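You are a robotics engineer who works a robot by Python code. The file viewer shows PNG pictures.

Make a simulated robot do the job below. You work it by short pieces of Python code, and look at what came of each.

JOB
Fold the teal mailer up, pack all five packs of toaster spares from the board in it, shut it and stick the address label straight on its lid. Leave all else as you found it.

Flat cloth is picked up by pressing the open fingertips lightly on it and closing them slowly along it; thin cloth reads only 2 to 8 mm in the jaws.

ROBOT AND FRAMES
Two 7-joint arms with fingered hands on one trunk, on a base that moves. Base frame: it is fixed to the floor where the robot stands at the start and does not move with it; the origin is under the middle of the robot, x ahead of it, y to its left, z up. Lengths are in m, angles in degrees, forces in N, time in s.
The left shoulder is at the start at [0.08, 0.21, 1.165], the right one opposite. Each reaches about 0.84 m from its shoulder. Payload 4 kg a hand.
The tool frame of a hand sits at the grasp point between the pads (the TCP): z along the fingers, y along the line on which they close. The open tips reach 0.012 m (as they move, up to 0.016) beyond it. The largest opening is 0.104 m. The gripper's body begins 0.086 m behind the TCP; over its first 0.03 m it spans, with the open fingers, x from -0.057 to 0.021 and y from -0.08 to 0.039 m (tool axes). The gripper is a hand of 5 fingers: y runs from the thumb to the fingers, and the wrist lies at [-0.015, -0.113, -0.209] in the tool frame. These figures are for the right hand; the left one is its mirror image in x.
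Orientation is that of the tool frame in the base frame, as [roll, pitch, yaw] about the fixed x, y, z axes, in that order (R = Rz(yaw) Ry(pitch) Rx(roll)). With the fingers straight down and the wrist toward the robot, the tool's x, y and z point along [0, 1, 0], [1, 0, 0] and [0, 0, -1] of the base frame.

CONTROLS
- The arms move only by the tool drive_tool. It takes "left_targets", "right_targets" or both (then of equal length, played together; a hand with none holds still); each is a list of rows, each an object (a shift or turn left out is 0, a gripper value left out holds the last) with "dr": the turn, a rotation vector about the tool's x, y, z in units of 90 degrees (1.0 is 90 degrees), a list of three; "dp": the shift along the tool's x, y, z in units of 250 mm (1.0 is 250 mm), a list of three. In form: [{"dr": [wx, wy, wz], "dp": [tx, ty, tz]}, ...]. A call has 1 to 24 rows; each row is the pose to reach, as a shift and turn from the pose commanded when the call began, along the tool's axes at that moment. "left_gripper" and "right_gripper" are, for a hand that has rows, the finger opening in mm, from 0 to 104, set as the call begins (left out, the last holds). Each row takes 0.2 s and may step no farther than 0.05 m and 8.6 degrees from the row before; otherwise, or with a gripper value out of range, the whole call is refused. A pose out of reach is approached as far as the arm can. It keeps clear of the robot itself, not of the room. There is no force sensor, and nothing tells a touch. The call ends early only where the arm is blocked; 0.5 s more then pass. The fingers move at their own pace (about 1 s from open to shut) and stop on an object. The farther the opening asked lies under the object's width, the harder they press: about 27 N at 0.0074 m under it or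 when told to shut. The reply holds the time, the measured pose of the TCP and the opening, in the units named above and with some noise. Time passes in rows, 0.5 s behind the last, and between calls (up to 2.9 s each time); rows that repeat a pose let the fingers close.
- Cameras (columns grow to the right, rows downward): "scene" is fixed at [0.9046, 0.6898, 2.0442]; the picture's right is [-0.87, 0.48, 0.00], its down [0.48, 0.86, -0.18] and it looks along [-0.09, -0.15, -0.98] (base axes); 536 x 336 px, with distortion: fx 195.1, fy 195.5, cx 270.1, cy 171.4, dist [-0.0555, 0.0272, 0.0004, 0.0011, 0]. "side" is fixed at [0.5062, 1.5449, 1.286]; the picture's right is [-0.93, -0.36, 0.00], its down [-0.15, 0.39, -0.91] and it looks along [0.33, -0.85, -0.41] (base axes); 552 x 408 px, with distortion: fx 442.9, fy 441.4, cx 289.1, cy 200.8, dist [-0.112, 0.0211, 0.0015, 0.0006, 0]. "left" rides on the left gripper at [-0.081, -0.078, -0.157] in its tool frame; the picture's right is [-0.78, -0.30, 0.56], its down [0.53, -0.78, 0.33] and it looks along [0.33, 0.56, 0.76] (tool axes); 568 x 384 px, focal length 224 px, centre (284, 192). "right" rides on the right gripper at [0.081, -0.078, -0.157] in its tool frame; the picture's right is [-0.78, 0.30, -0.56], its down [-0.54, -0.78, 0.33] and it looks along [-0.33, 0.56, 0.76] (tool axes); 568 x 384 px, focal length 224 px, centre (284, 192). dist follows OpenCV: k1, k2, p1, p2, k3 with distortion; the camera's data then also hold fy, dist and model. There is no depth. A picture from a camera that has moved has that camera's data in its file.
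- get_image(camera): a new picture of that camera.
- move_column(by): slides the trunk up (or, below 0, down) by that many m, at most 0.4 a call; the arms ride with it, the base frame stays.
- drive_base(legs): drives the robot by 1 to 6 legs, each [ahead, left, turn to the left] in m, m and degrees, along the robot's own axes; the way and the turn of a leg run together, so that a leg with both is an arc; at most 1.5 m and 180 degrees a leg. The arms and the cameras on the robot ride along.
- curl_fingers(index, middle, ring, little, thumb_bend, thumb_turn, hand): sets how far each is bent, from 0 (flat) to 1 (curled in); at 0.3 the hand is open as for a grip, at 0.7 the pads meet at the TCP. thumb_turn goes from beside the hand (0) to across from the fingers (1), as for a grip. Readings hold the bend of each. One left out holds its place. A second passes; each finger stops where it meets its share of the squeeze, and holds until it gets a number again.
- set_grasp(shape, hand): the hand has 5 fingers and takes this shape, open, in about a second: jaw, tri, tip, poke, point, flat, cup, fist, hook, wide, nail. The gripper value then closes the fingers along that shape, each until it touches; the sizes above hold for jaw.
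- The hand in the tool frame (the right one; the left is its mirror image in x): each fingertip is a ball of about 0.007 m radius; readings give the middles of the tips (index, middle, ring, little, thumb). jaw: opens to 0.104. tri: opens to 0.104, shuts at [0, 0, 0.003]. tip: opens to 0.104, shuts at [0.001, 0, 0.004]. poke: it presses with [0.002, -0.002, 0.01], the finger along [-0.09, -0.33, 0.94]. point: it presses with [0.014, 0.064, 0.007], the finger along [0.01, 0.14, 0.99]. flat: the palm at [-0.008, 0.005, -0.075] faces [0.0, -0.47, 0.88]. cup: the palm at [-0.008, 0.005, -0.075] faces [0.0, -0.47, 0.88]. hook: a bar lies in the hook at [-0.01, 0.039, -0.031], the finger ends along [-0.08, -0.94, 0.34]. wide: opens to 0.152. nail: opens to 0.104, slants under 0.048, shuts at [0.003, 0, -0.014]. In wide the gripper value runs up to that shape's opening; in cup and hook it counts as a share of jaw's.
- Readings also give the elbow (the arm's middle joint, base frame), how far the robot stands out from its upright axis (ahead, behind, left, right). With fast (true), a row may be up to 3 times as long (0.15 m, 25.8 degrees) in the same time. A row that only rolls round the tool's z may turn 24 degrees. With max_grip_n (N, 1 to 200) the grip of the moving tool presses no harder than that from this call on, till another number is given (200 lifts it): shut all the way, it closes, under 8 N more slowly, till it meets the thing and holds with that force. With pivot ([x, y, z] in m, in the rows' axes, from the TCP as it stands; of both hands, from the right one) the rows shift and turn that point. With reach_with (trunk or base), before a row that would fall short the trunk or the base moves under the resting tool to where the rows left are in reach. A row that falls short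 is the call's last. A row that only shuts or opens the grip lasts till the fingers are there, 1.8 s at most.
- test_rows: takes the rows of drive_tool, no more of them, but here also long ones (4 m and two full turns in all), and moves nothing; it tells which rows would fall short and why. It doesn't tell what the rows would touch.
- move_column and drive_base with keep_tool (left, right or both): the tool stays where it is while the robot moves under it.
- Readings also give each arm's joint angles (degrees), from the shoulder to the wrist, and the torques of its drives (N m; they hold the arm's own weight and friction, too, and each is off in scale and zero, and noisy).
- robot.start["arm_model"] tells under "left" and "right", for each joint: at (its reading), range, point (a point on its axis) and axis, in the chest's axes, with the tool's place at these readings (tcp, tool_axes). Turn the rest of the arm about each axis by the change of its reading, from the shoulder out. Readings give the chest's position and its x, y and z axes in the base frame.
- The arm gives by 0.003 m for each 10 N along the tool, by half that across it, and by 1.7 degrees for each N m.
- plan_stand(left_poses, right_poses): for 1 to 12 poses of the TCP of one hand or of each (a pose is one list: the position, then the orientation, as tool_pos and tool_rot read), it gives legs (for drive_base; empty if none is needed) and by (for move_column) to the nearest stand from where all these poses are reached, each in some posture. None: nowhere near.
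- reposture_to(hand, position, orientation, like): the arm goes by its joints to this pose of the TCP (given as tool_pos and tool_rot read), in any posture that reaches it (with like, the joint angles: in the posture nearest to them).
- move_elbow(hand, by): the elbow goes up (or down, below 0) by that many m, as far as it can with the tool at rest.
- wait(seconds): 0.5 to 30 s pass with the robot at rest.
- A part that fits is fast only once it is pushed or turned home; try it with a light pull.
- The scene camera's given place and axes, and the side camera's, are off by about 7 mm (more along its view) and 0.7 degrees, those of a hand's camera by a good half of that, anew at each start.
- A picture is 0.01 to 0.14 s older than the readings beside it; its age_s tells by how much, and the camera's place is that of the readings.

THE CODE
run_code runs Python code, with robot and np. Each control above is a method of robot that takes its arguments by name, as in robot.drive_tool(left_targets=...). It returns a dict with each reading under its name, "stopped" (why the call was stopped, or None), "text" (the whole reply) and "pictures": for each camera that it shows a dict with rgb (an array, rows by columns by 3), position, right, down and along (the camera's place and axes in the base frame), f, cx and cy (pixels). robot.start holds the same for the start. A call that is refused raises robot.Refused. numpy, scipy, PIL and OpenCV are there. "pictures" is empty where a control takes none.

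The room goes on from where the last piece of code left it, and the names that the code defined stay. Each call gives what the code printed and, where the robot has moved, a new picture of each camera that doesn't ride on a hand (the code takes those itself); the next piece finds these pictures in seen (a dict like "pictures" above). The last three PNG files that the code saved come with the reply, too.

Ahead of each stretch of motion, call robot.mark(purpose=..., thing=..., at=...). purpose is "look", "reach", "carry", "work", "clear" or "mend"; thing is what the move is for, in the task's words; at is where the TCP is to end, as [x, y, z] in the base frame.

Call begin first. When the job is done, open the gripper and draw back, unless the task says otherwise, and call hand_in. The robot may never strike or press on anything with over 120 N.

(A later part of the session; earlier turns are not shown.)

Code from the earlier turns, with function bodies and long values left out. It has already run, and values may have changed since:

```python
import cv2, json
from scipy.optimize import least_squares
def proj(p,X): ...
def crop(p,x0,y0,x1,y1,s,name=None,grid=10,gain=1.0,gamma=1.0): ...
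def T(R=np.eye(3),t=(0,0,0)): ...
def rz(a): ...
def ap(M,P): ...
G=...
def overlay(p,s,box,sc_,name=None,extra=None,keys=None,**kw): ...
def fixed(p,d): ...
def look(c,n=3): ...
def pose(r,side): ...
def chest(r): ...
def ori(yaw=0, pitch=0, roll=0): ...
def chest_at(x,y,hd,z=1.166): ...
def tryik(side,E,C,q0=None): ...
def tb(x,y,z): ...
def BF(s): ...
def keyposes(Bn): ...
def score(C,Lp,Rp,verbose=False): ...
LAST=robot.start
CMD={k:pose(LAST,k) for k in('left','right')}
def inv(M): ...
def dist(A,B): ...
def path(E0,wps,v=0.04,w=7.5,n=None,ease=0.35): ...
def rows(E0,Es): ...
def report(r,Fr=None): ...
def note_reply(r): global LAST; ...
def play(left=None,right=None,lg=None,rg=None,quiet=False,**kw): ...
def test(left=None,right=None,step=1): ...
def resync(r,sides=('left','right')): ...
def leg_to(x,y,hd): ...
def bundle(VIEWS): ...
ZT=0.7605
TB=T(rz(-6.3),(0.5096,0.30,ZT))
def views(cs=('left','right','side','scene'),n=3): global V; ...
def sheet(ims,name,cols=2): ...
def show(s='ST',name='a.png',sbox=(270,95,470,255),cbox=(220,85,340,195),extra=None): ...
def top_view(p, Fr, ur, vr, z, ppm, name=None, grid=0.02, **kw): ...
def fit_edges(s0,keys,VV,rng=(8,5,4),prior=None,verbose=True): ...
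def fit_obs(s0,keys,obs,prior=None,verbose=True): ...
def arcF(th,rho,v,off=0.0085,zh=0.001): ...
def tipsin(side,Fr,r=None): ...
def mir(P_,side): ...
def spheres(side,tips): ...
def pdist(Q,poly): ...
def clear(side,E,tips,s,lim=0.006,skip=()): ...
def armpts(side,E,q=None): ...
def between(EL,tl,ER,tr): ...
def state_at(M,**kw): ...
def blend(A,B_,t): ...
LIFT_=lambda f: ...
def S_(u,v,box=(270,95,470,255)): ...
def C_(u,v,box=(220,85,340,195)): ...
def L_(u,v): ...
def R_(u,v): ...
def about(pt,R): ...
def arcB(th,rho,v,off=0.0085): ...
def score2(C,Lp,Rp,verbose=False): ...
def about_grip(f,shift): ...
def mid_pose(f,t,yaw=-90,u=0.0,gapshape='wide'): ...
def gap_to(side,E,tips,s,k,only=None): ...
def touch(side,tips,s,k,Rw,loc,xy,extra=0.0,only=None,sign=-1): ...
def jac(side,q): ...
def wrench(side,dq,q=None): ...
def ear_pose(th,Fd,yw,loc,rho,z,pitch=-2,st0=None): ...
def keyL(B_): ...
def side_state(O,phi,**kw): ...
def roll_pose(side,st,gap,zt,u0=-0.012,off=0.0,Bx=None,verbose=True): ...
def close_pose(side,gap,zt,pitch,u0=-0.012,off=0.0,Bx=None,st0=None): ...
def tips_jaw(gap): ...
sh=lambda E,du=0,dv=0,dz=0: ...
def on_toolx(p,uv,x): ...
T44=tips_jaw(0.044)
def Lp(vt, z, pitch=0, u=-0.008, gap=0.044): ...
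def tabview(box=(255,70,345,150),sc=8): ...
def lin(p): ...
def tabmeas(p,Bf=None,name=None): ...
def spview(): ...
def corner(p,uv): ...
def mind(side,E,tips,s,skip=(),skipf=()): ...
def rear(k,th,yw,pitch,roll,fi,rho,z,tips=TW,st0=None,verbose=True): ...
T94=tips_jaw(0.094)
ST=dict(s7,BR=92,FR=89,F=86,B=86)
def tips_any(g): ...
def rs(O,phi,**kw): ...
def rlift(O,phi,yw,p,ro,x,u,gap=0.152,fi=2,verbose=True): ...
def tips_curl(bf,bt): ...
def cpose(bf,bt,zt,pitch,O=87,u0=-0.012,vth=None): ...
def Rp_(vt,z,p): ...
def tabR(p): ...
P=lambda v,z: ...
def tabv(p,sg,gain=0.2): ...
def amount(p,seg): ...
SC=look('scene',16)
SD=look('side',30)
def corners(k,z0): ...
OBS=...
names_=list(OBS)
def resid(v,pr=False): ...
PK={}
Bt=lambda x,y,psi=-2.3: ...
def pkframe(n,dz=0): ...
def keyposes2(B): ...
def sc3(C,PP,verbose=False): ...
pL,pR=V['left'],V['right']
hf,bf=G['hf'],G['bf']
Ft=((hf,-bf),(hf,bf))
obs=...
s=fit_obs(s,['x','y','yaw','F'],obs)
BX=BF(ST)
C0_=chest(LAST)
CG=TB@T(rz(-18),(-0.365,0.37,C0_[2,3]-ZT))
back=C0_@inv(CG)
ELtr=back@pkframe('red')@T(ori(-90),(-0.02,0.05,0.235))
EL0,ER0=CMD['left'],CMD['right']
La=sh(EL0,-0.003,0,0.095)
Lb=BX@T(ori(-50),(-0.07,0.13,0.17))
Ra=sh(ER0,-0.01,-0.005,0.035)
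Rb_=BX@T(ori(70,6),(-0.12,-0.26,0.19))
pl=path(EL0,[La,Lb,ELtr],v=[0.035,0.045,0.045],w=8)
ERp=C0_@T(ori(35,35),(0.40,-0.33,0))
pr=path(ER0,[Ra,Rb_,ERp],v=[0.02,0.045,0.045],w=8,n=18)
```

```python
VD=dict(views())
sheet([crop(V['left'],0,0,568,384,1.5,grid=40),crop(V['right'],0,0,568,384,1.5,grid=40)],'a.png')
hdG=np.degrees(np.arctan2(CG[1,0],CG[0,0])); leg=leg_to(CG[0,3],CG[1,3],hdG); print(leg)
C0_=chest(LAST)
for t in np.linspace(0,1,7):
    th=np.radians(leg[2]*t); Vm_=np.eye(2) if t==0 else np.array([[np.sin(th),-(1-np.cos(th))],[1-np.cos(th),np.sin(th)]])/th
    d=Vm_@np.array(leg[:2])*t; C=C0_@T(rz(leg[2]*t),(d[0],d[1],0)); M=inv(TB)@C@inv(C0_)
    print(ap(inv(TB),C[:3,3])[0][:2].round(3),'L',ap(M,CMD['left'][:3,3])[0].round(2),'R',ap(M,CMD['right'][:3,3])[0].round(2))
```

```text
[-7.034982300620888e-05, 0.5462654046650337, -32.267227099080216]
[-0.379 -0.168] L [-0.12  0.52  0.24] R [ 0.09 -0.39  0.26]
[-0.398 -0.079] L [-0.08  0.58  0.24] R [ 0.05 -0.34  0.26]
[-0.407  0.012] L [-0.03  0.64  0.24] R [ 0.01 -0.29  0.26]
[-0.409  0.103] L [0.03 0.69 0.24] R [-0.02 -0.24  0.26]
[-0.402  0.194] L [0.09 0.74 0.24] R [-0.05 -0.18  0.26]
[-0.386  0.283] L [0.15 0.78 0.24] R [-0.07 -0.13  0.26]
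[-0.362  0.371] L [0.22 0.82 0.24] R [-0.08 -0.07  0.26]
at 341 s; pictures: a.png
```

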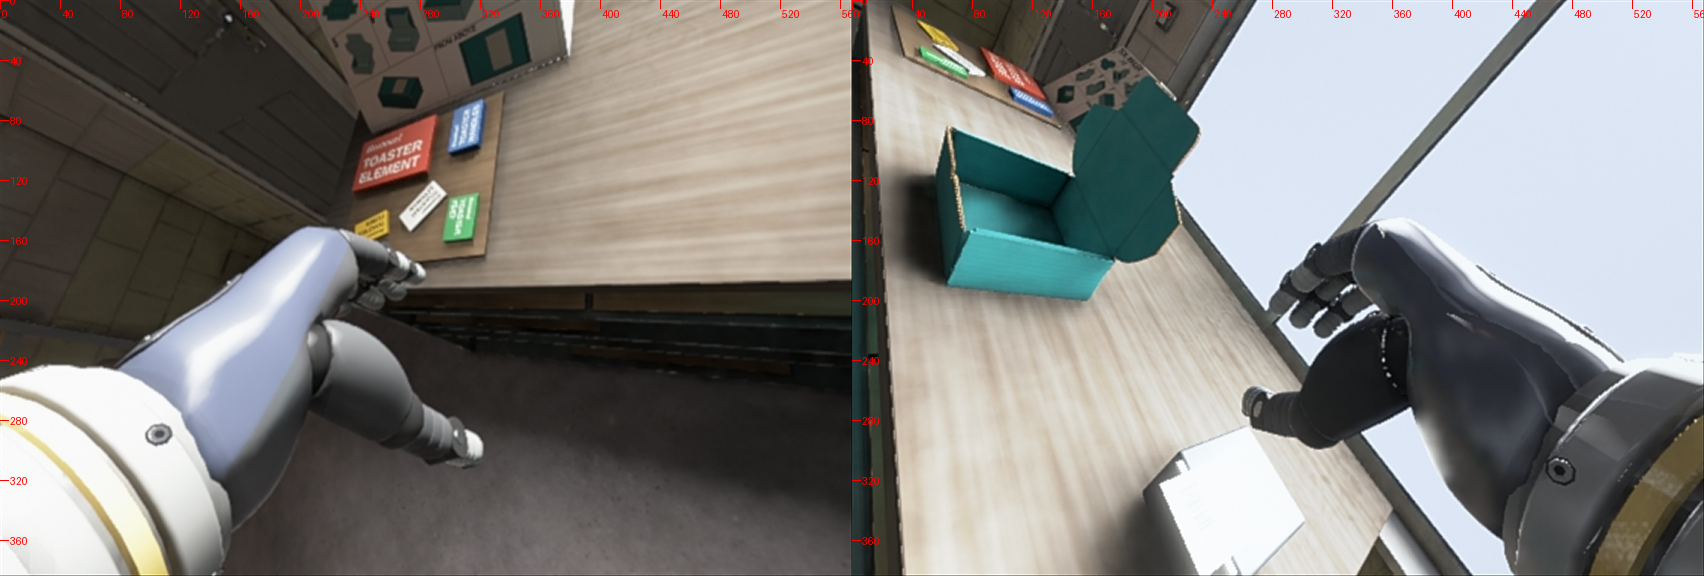

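```python
goal=pkframe('red')@T(ori(-90),(-0.02,0.05,0.125))
robot.mark(purpose='reach',thing='pack of toaster spares (element)',at=goal[:3,3].tolist())
r=robot.drive_base(legs=[leg]); note_reply(r); resync(r); print(r['stopped'],r['robot x, y, heading'],ap(inv(TB),CMD['left'][:3,3]).round(3))
VH=dict(views())
r=robot.move_column(by=-0.11); note_reply(r); resync(r); report(r,TB); print(r['chest position'])
views()
sheet([crop(VH['left'],0,0,568,384,1.5,grid=40),crop(V['left'],0,0,568,384,1.5,grid=40),crop(V['right'],0,0,568,384,1.5,grid=40)],'a.png')
```

```text
None [0.1892, 0.7141, -24.8] [[0.225 0.82  0.243]]
left pos [0.2234 0.8189 0.1347] lag mm [0. 0. 0.] deg 0.0 gap 0.0929 q [50, 46, 15, 80, 14, -96, -38] tq [-0.44, 12.27, 0.24, 4.62, 0.51, 0.67, -0.18]
right pos [-0.086  -0.0648  0.1521] lag mm [0. 0. 0.] deg 0.0 gap 0.0435 q [18, 18, 49, 107, 66, -114, -66] tq [-0.19, 6.58, -0.29, 5.03, 1.19, 0.86, 0.13]
t 345.7 stopped None
[0.1924, 0.7125, 1.1456]
at 346 s; pictures: scene, side, a.png
```

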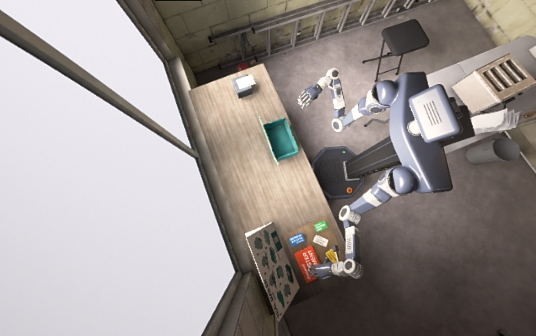

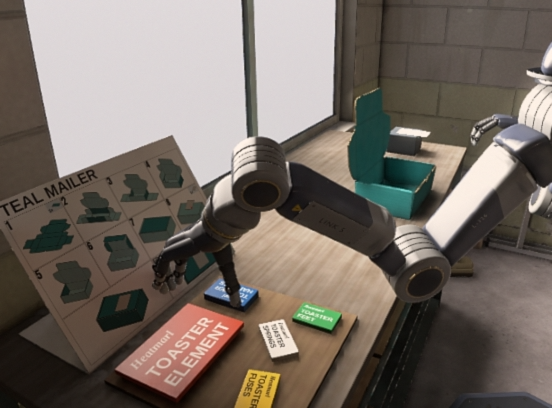

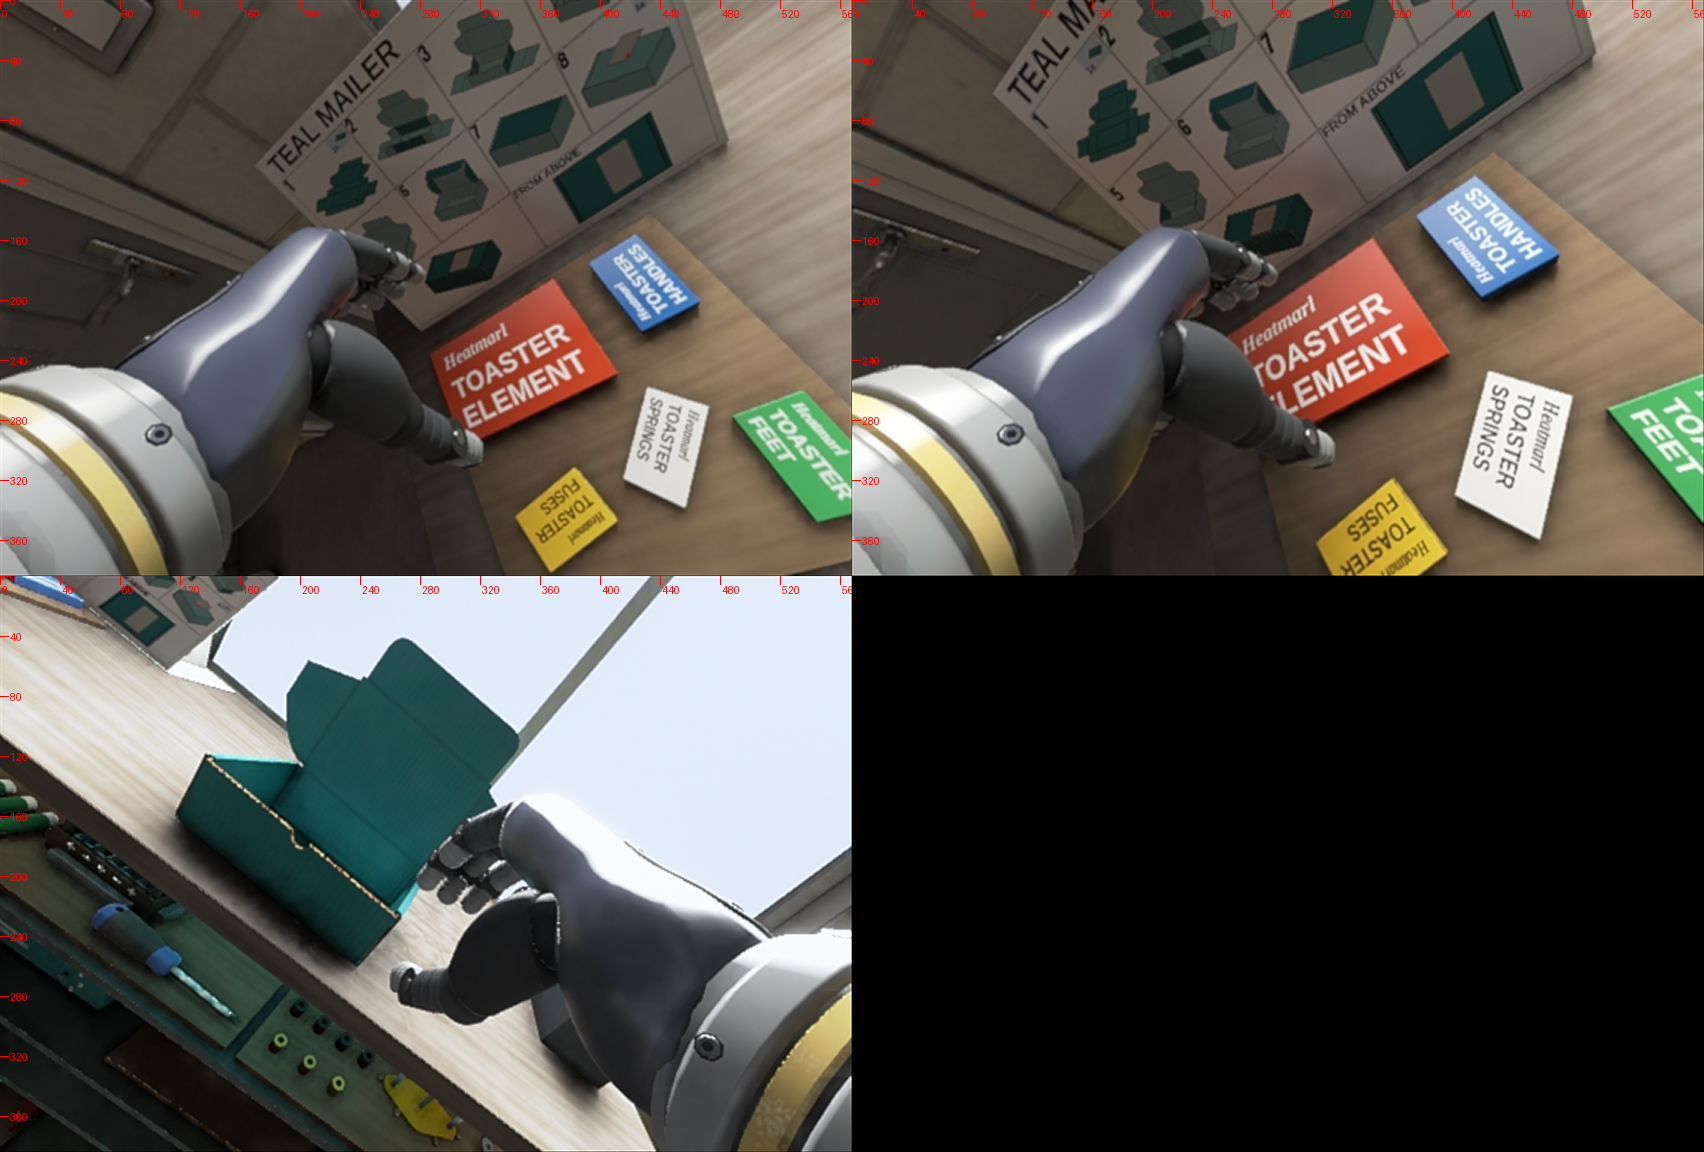

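```python
LA=VH['left']; LB=look('left',8)
ex=np.vstack([corners(PK[n],0.7715)[:4] for n in PK])
overlay(LA,None,(275,140,568,384),5.5,'a.png',extra=ex,grid=10,gain=1.2)
overlay(LB,None,(245,95,568,384),5,'b.png',extra=ex,grid=10,gain=1.2)
crop(LB,230,0,500,180,6,'c.png',grid=20,gain=2.0)
```

```text
at 346 s; pictures: a.png, b.png, c.png
```

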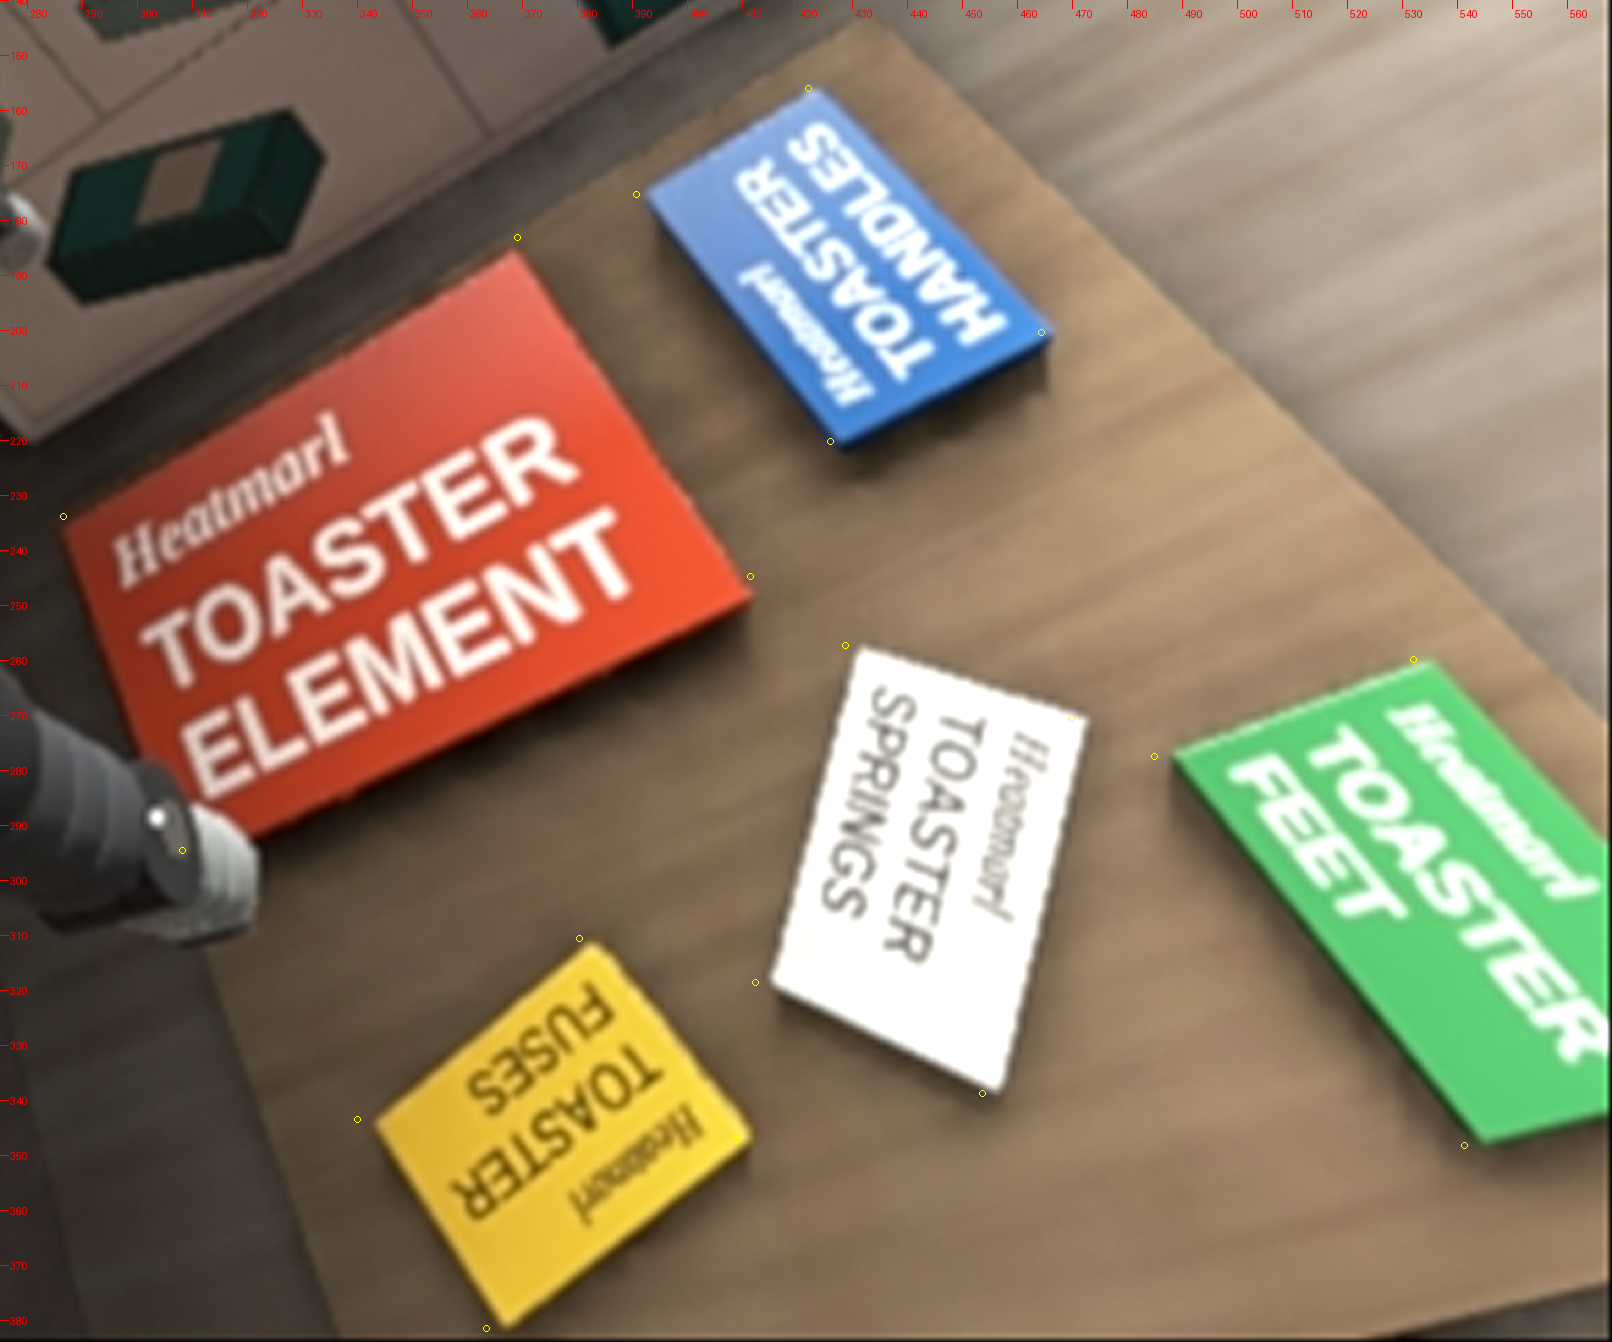

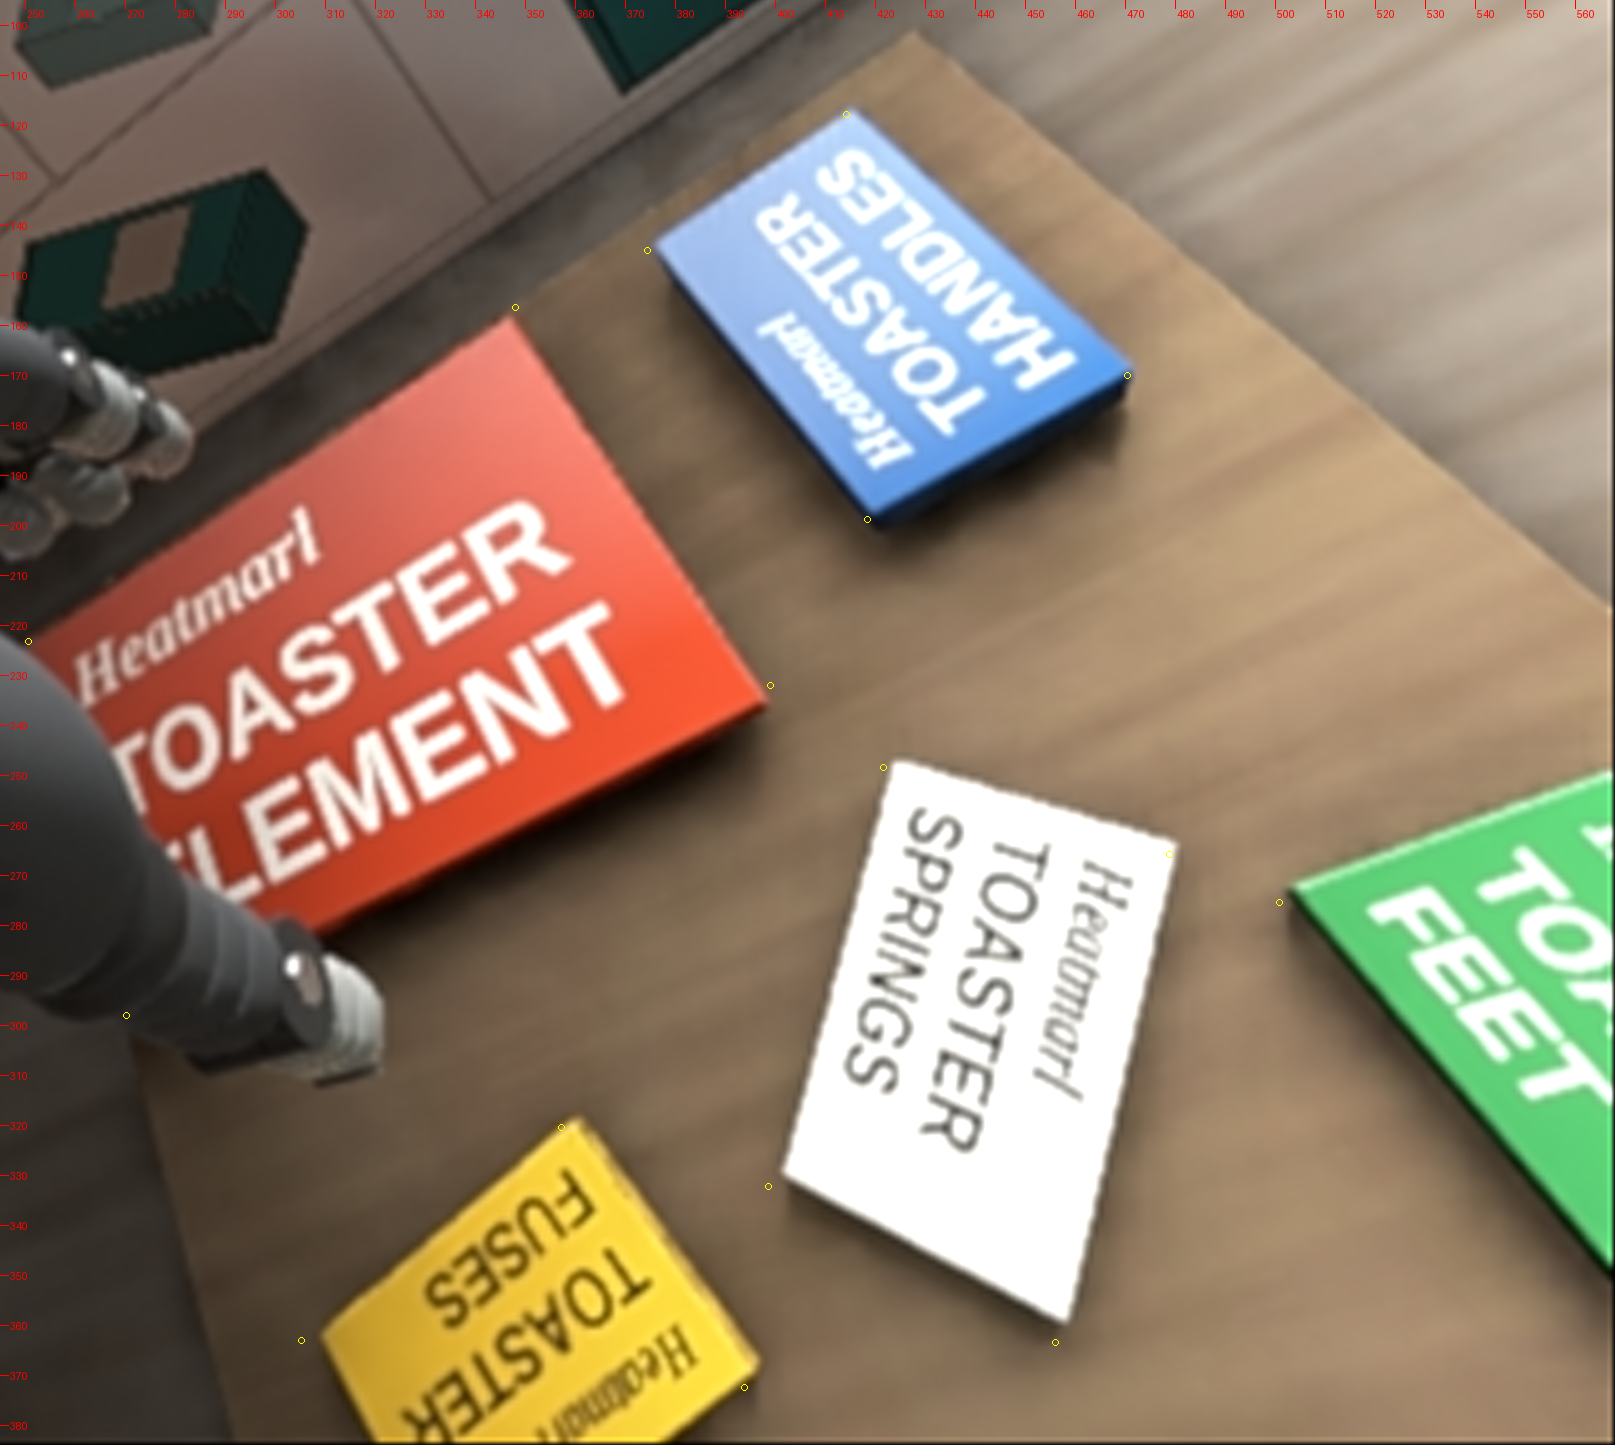

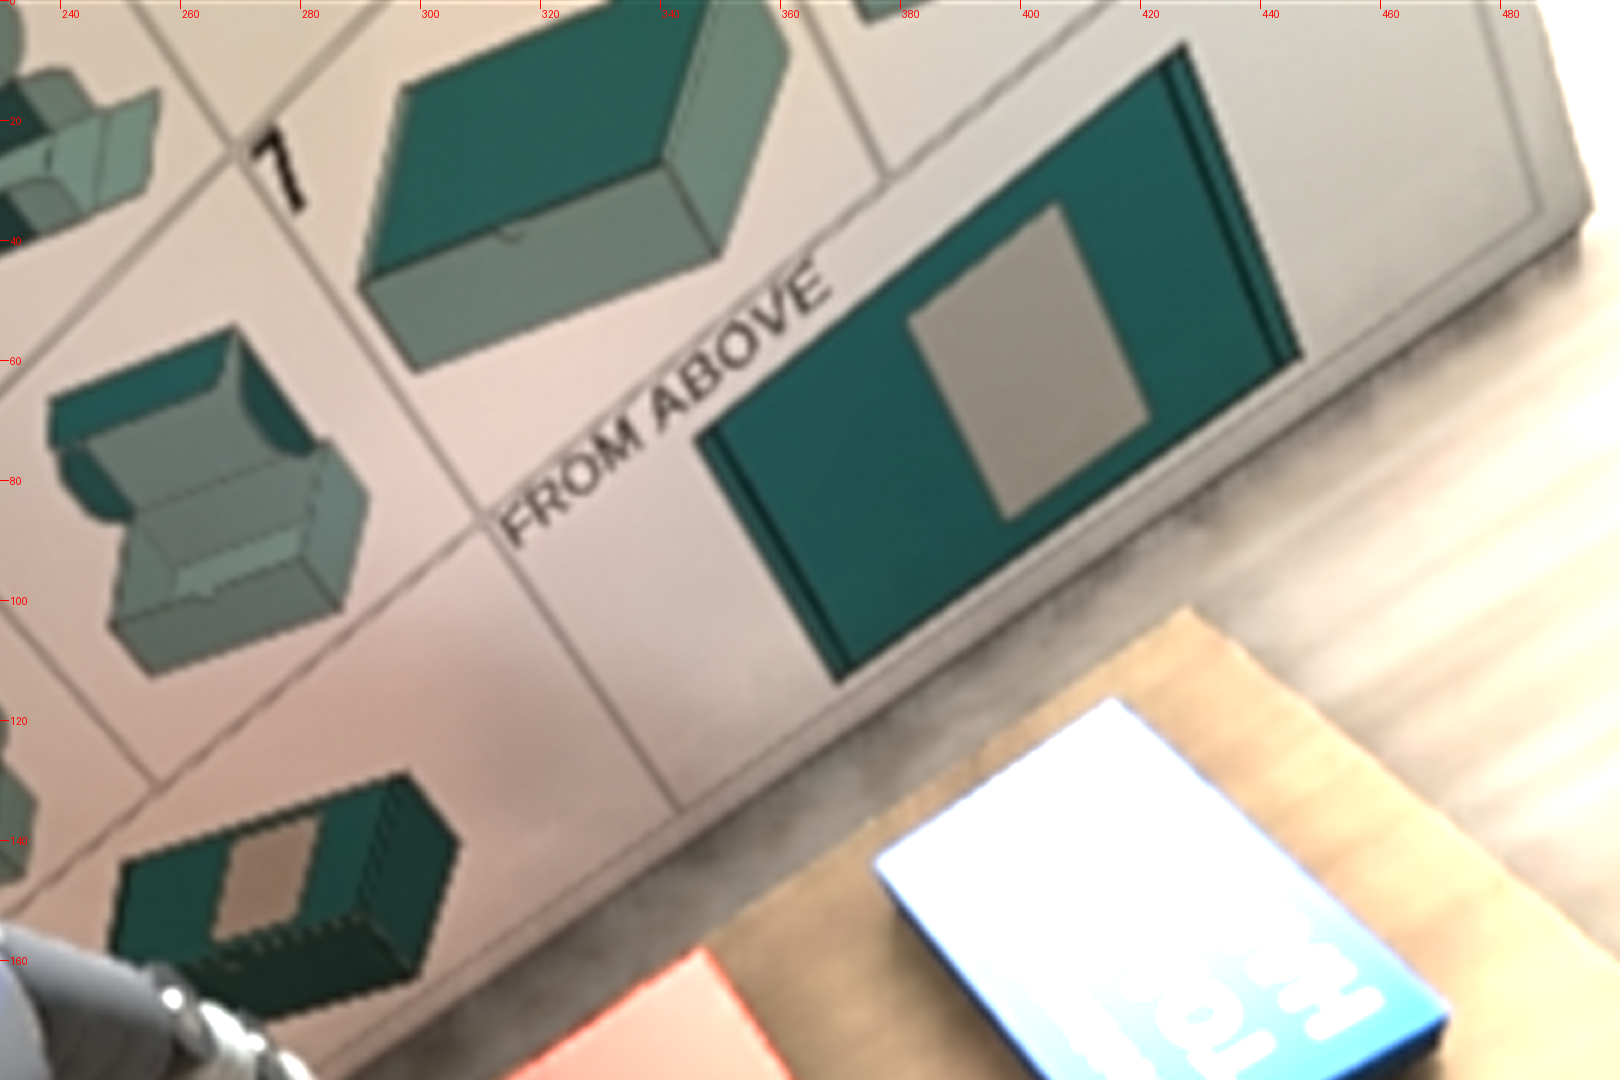

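```python
OBS['red'].update(la=[(368.6,185.1),(411.9,248.4),(285.9,235.6)],lb=[(347.4,157.4),(399,235.8)])
OBS['blue'].update(la=[(423.4,155.6),(467,200),(428.1,221.3),(392.3,175.1)],lb=[(415.4,116),(472.2,169.4),(419.4,198.4),(375.8,144)])
OBS['white'].update(la=[(431.4,257.3),(473.2,270.5),(457,338.7),(415,319.1)],lb=[(423.6,246.4),(481,264),(458.6,360),(401,329.4)])
OBS['yellow'].update(la=[(382.6,310.9),(411.9,346.7),(366.8,381.5),(342.8,344.2)],lb=[(360.4,318),(397.2,368),(309,362)])
OBS['green'].update(la=[(535.5,259.6),(487.9,277.1),(545,347.8)],lb=[(502.6,272.6)])
def resid(v):
    z0=v[30]; out=[]
    pics={'sd':fixed(SD,v[31:37]),'sc':fixed(SC,v[37:43]),'la':fixed(LA,v[43:49]),'lb':fixed(LB,v[43:49]+v[49:55])}
    for i,n in enumerate(names_):
        k=v[6*i:6*i+6]; C=corners(k,z0); o=OBS[n]
        for key,pk,sl,w in(('sd','sd',slice(0,4),2),('sb','sd',slice(4,8),2),('sc','sc',slice(0,4),2),('la','la',slice(0,4),2),('lb','lb',slice(0,4),2)):
            uv=proj(pics[pk],C[sl])
            for q in o[key]:
                d=uv-np.array(q); out+=list(w*d[np.argmin((d**2).sum(1))])
        out.append((k[5]-0.01)/0.004)
    out+=list(v[31:37]/0.004)+list(v[37:43]/0.004)+list(v[43:49]/np.r_[[0.003]*3,[0.0015]*3])+list(v[49:55]/np.r_[[0.003]*3,[0.0008]*3])
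    return np.array(out)
v0=np.r_[np.concatenate([PK[n] for n in names_]),0.7715,np.zeros(24)]
o=least_squares(resid,v0,loss='soft_l1',x_scale=np.r_[np.tile([.001,.001,1,.001,.001,.001],5),[.001]*25])
print('z0',o.x[30].round(4),'rms',o.fun.std().round(2),o.x[31:].reshape(4,6).round(4))
for i,n in enumerate(names_):
    PK[n]=o.x[6*i:6*i+6].copy(); print(n,PK[n].round(4),'table',ap(inv(TB),np.r_[PK[n][:2],ZT])[0].round(3))
ZP=o.x[30]
Hm=cv2.getPerspectiveTransform(np.float32([(345.7,73),(427.5,7),(447.3,59.3),(369.5,114.2)]),np.float32([(0.1232,0.078),(-0.1232,0.078),(-0.1232,-0.078),(0.1232,-0.078)]))
print(cv2.perspectiveTransform(np.float32([[(381,53),(406.5,33.3),(422,69.5),(397.8,87)]]),Hm).round(4))
```

```text
z0 0.7671 rms 0.82 [[-0.0002 -0.      0.0034  0.0016  0.0006 -0.0051]
 [-0.0017  0.0004 -0.0001 -0.     -0.0003  0.0013]
 [-0.0001 -0.0005 -0.001   0.     -0.0005  0.0001]
 [ 0.0044 -0.002  -0.0009  0.      0.0003 -0.0011]]
red [ 0.8664  1.1052 85.0845  0.1873  0.1216  0.0152] table [0.266 0.839 0.   ]
blue [ 0.8622  0.9443 -4.4741  0.0912  0.0552  0.0133] table [0.28  0.679 0.   ]
green [ 0.6874  0.9463 -5.4644  0.0758  0.0513  0.0078] table [0.106 0.662 0.   ]
white [  0.7316   1.0239 -51.282    0.0862   0.0461   0.0074] table [0.141 0.744 0.   ]
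yellow [  0.715    1.1411 -79.9859   0.0826   0.0507   0.0051] table [0.112 0.859 0.   ]
[[[ 0.0179  0.0586]
  [-0.0575  0.0575]
  [-0.0572 -0.0578]
  [ 0.0179 -0.0582]]]
at 346 s; pictures: none, as the robot has not moved
```

```python
v=o.x; pics={'sd':fixed(SD,v[31:37]),'sc':fixed(SC,v[37:43]),'la':fixed(LA,v[43:49]),'lb':fixed(LB,v[43:49]+v[49:55])}
for n in names_:
    C=corners(PK[n],ZP); txt=n
    for key,pk,sl in(('sd','sd',slice(0,4)),('sb','sd',slice(4,8)),('sc','sc',slice(0,4)),('la','la',slice(0,4)),('lb','lb',slice(0,4))):
        uv=proj(pics[pk],C[sl]); txt+='\n  '+key+' '+' '.join(str((uv-np.array(q))[np.argmin(((uv-np.array(q))**2).sum(1))].round(1)) for q in OBS[n][key])
    if n in('red','yellow'): print(txt)
for g in (0.112,0.122,0.135,0.142): print(g,tips_any(g).round(4).tolist())
print(LAST['left_shape'],LAST['left_fingertips'])
```

```text
red
  sd [-0.1  0.3] [ 0.1 -0.1] [-0.2  0.1] [-0.2 -0.2]
  sb [0.6 2.9] [0.8 2.4]
  sc [0.4 0.5] [-0.3  0. ] [-0.4 -0.6] [0.  0.2]
  la [ 0.5 -0.2] [ 0.2 -0.2] [ 0.3 -0. ]
  lb [-0.1  0.3] [-0.3 -1. ]
yellow
  sd [ 0.1 -0.1] [-0.2  0.1]
  sb 
  sc [-0.1 -0. ] [-0.2 -0.1] [ 0.4 -0.3] [0.5 0.4]
  la [ 0.4 -0.2] [ 0.3 -0.3] [-0.1  0.3] [0.1 0.2]
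  lb [-0.2  0.1] [-0.2  0.2] [-0.  -0.4]
0.112 [[0.006, 0.0627, 0.0013], [-0.011, 0.0628, 0.0022], [-0.028, 0.0636, -0.0013], [-0.0433, 0.0597, -0.0202], [0.0003, -0.0638, 0.0004]]
0.122 [[0.0059, 0.0672, -0.0014], [-0.011, 0.0676, -0.0006], [-0.028, 0.0681, -0.0036], [-0.0438, 0.063, -0.0224], [0.0006, -0.0686, -0.0022]]
0.135 [[0.0058, 0.0732, -0.0059], [-0.011, 0.0739, -0.0053], [-0.028, 0.074, -0.0075], [-0.0443, 0.0673, -0.0262], [0.001, -0.0749, -0.0067]]
0.142 [[0.0058, 0.0764, -0.0088], [-0.011, 0.0772, -0.0084], [-0.028, 0.0771, -0.0102], [-0.0446, 0.0697, -0.0288], [0.0013, -0.0782, -0.0096]]
wide [[-0.006, 0.054, 0.0042], [0.0107, 0.0537, 0.0041], [0.0282, 0.0546, 0.0001], [0.0416, 0.0523, -0.0171], [-0.0002, -0.0552, 0.0029]]
at 346 s; pictures: none, as the robot has not moved
```

```python
def pkf(n): k=PK[n]; return T(rz(k[2]),(k[0],k[1],0))
Eg=pkf('red')@T(ori(-90),(0,0,0.7755)); Eg=Eg@T(t=(-0.003,0.0005,0))
Eu=T(t=(0,0,0.045))@Eg
pl=path(CMD['left'],[Eu,Eg],v=[0.03,0.018]); print(len(pl))
robot.mark(purpose='reach',thing='pack of toaster spares (element)',at=Eg[:3,3].tolist())
r=play(left=pl,lg=140)
F_=pkf('red'); print(tipsin('left',F_).round(4))
views(('left','side'))
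sheet([crop(V['left'],100,60,500,384,2.1,grid=20,gain=1.2),crop(V['side'],90,240,290,408,4.1,grid=20,gain=1.4)],'a.png')
```

```text
7
reply: ["left joints allow a turn about the tool's z of: [50.0, -120.0]"]
left pos [0.1131 0.7863 0.0146] lag mm [ 1.  -0.8 -0.4] deg 0.1 gap 0.1408 q [49, 43, 15, 59, 15, -73, -44] tq [-0.51, 13.57, 0.31, 5.99, 0.51, 0.48, -0.09]
right pos [-0.2074 -0.1247  0.1519] lag mm [ 1.3  1.4 -0.2] deg 0.1 gap 0.0435 q [18, 18, 49, 107, 66, -114, -66] tq [-0.33, 7.08, -0.39, 5.27, 1.22, 0.75, 0.2]
t 348.2 stopped None
[[-0.0096 -0.0777  0.7842]
 [ 0.0065 -0.0792  0.7839]
 [ 0.0249 -0.0796  0.7867]
 [ 0.0396 -0.0746  0.8087]
 [-0.0036  0.0765  0.7843]]
at 348 s; pictures: scene, side, a.png
```

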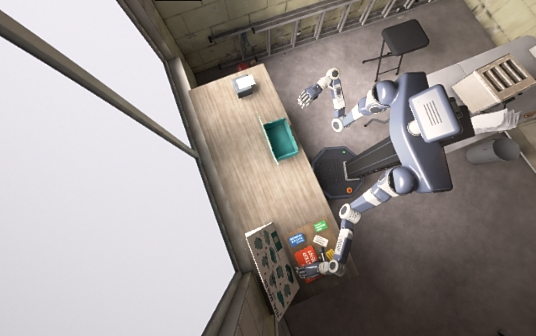

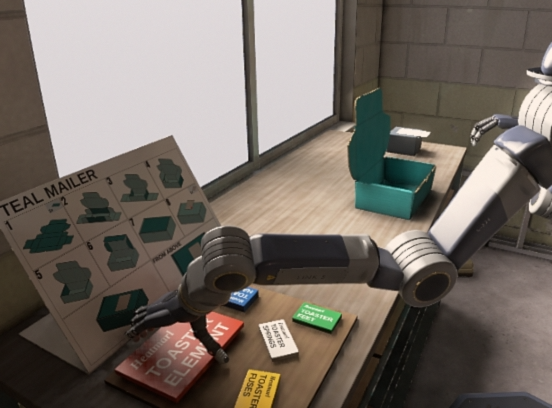

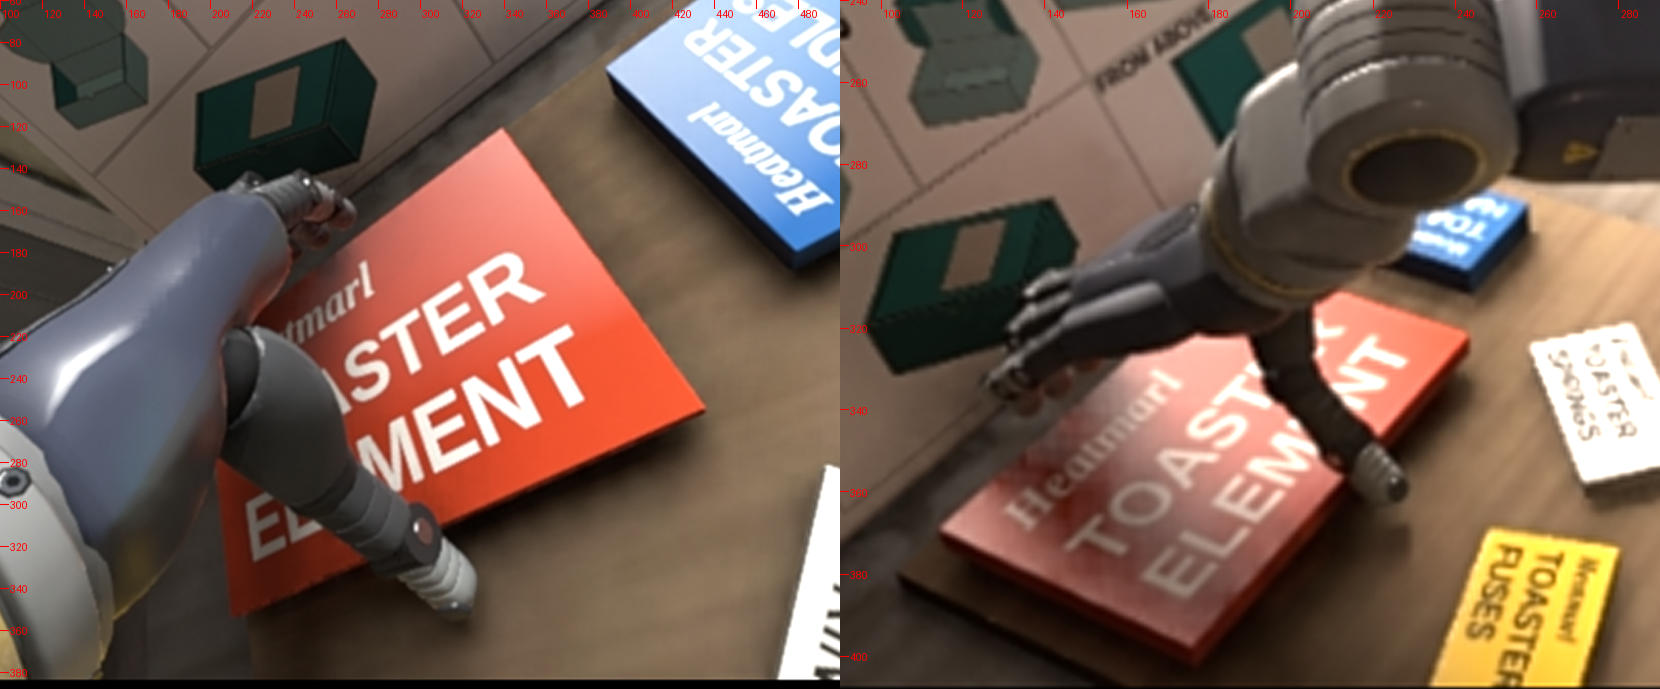

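```python
r=play(left=[Eg],lg=100,max_grip_n=15)
print(r['left_bend'],tipsin('left',F_).round(4))
views(('left','side'))
sheet([crop(V['left'],100,60,500,384,2.1,grid=20,gain=1.2),crop(V['side'],90,240,290,408,4.1,grid=20,gain=1.4)],'a.png')
```

```text
reply: ["left joints allow a turn about the tool's z of: [50.0, -120.0]"]
left pos [0.1135 0.7865 0.0161] lag mm [ 1.4 -0.7  1.1] deg 0.2 gap 0.1202 q [49, 43, 15, 59, 15, -73, -44] tq [-0.49, 11.87, 0.47, 4.33, 0.2, 0.11, -0.17]
right pos [-0.2077 -0.1249  0.1519] lag mm [ 1.   1.2 -0.2] deg 0.2 gap 0.0435 q [18, 18, 49, 107, 66, -113, -66] tq [-0.3, 7.08, -0.46, 5.22, 1.19, 0.79, 0.17]
t 349.3 stopped None
[0.26, 0.26, 0.27, 0.3, 0.04, 1.0] [[-0.0094 -0.0678  0.7777]
 [ 0.0074 -0.0678  0.7757]
 [ 0.0236 -0.0658  0.7787]
 [ 0.0392 -0.0592  0.7953]
 [-0.0039  0.0661  0.7798]]
at 349 s; pictures: scene, side, a.png
```

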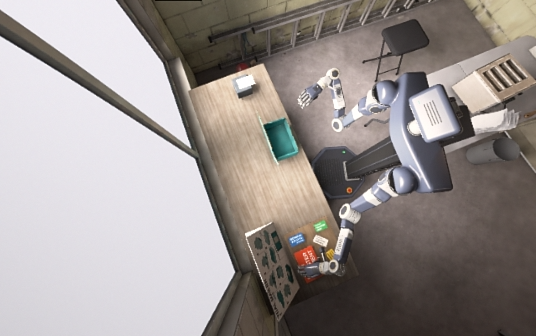

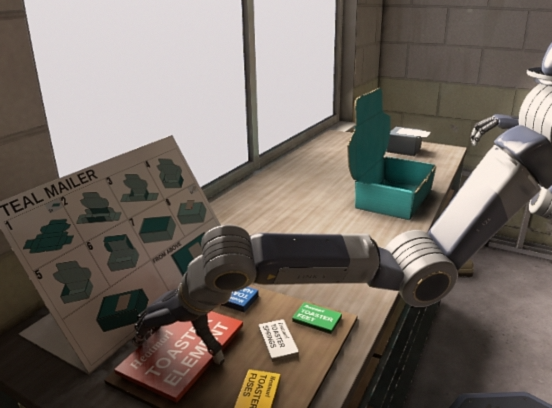

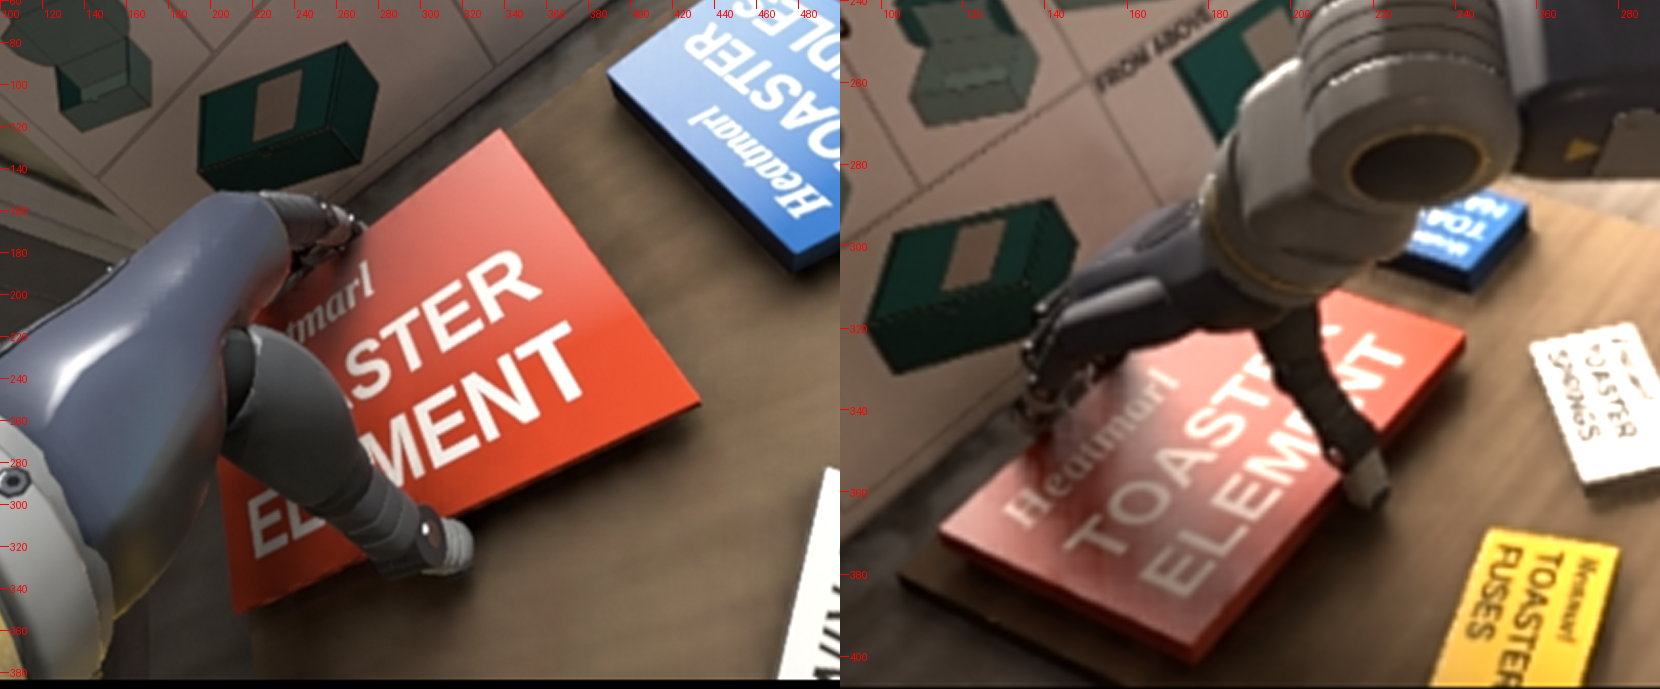

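```python
E1=T(t=(-0.004,-0.004,0.04))@Eg
robot.mark(purpose='carry',thing='pack of toaster spares (element)',at=ap(BX,[0,0,0.015])[0].tolist())
r=play(left=path(Eg,[E1],v=0.012))
print(r['left_bend'],np.array(r['left_fingertips']).round(4).tolist())
views()
sheet([crop(V['left'],100,60,500,384,2.1,grid=20,gain=1.2),crop(V['side'],90,240,290,408,4.1,grid=20,gain=1.8)],'a.png')
overlay(V['right'],ST,(100,30,380,280),5,'b.png',grid=20,gain=1.3)
```

```text
reply: ["left joints allow a turn about the tool's z of: [60.0, -130.0]"]
left pos [0.1103 0.7824 0.053 ] lag mm [ 1.6 -0.2 -2. ] deg 0.2 gap 0.1134 q [49, 44, 15, 64, 14, -79, -42] tq [-0.07, 14.46, 0.23, 5.53, 0.6, 0.7, -0.17]
right pos [-0.2073 -0.1245  0.152 ] lag mm [ 1.4  1.5 -0.1] deg 0.1 gap 0.0435 q [18, 18, 49, 107, 66, -114, -66] tq [-0.37, 7.19, -0.38, 5.18, 1.2, 0.76, 0.19]
t 350.6 stopped None
[0.26, 0.27, 0.28, 0.31, 0.19, 0.97] [[-0.0058, 0.0659, -0.0011], [0.0103, 0.064, 0.0011], [0.0271, 0.0622, -0.0018], [0.0429, 0.0557, -0.0192], [-0.0009, -0.0655, -0.001]]
at 351 s; pictures: scene, side, a.png, b.png
```

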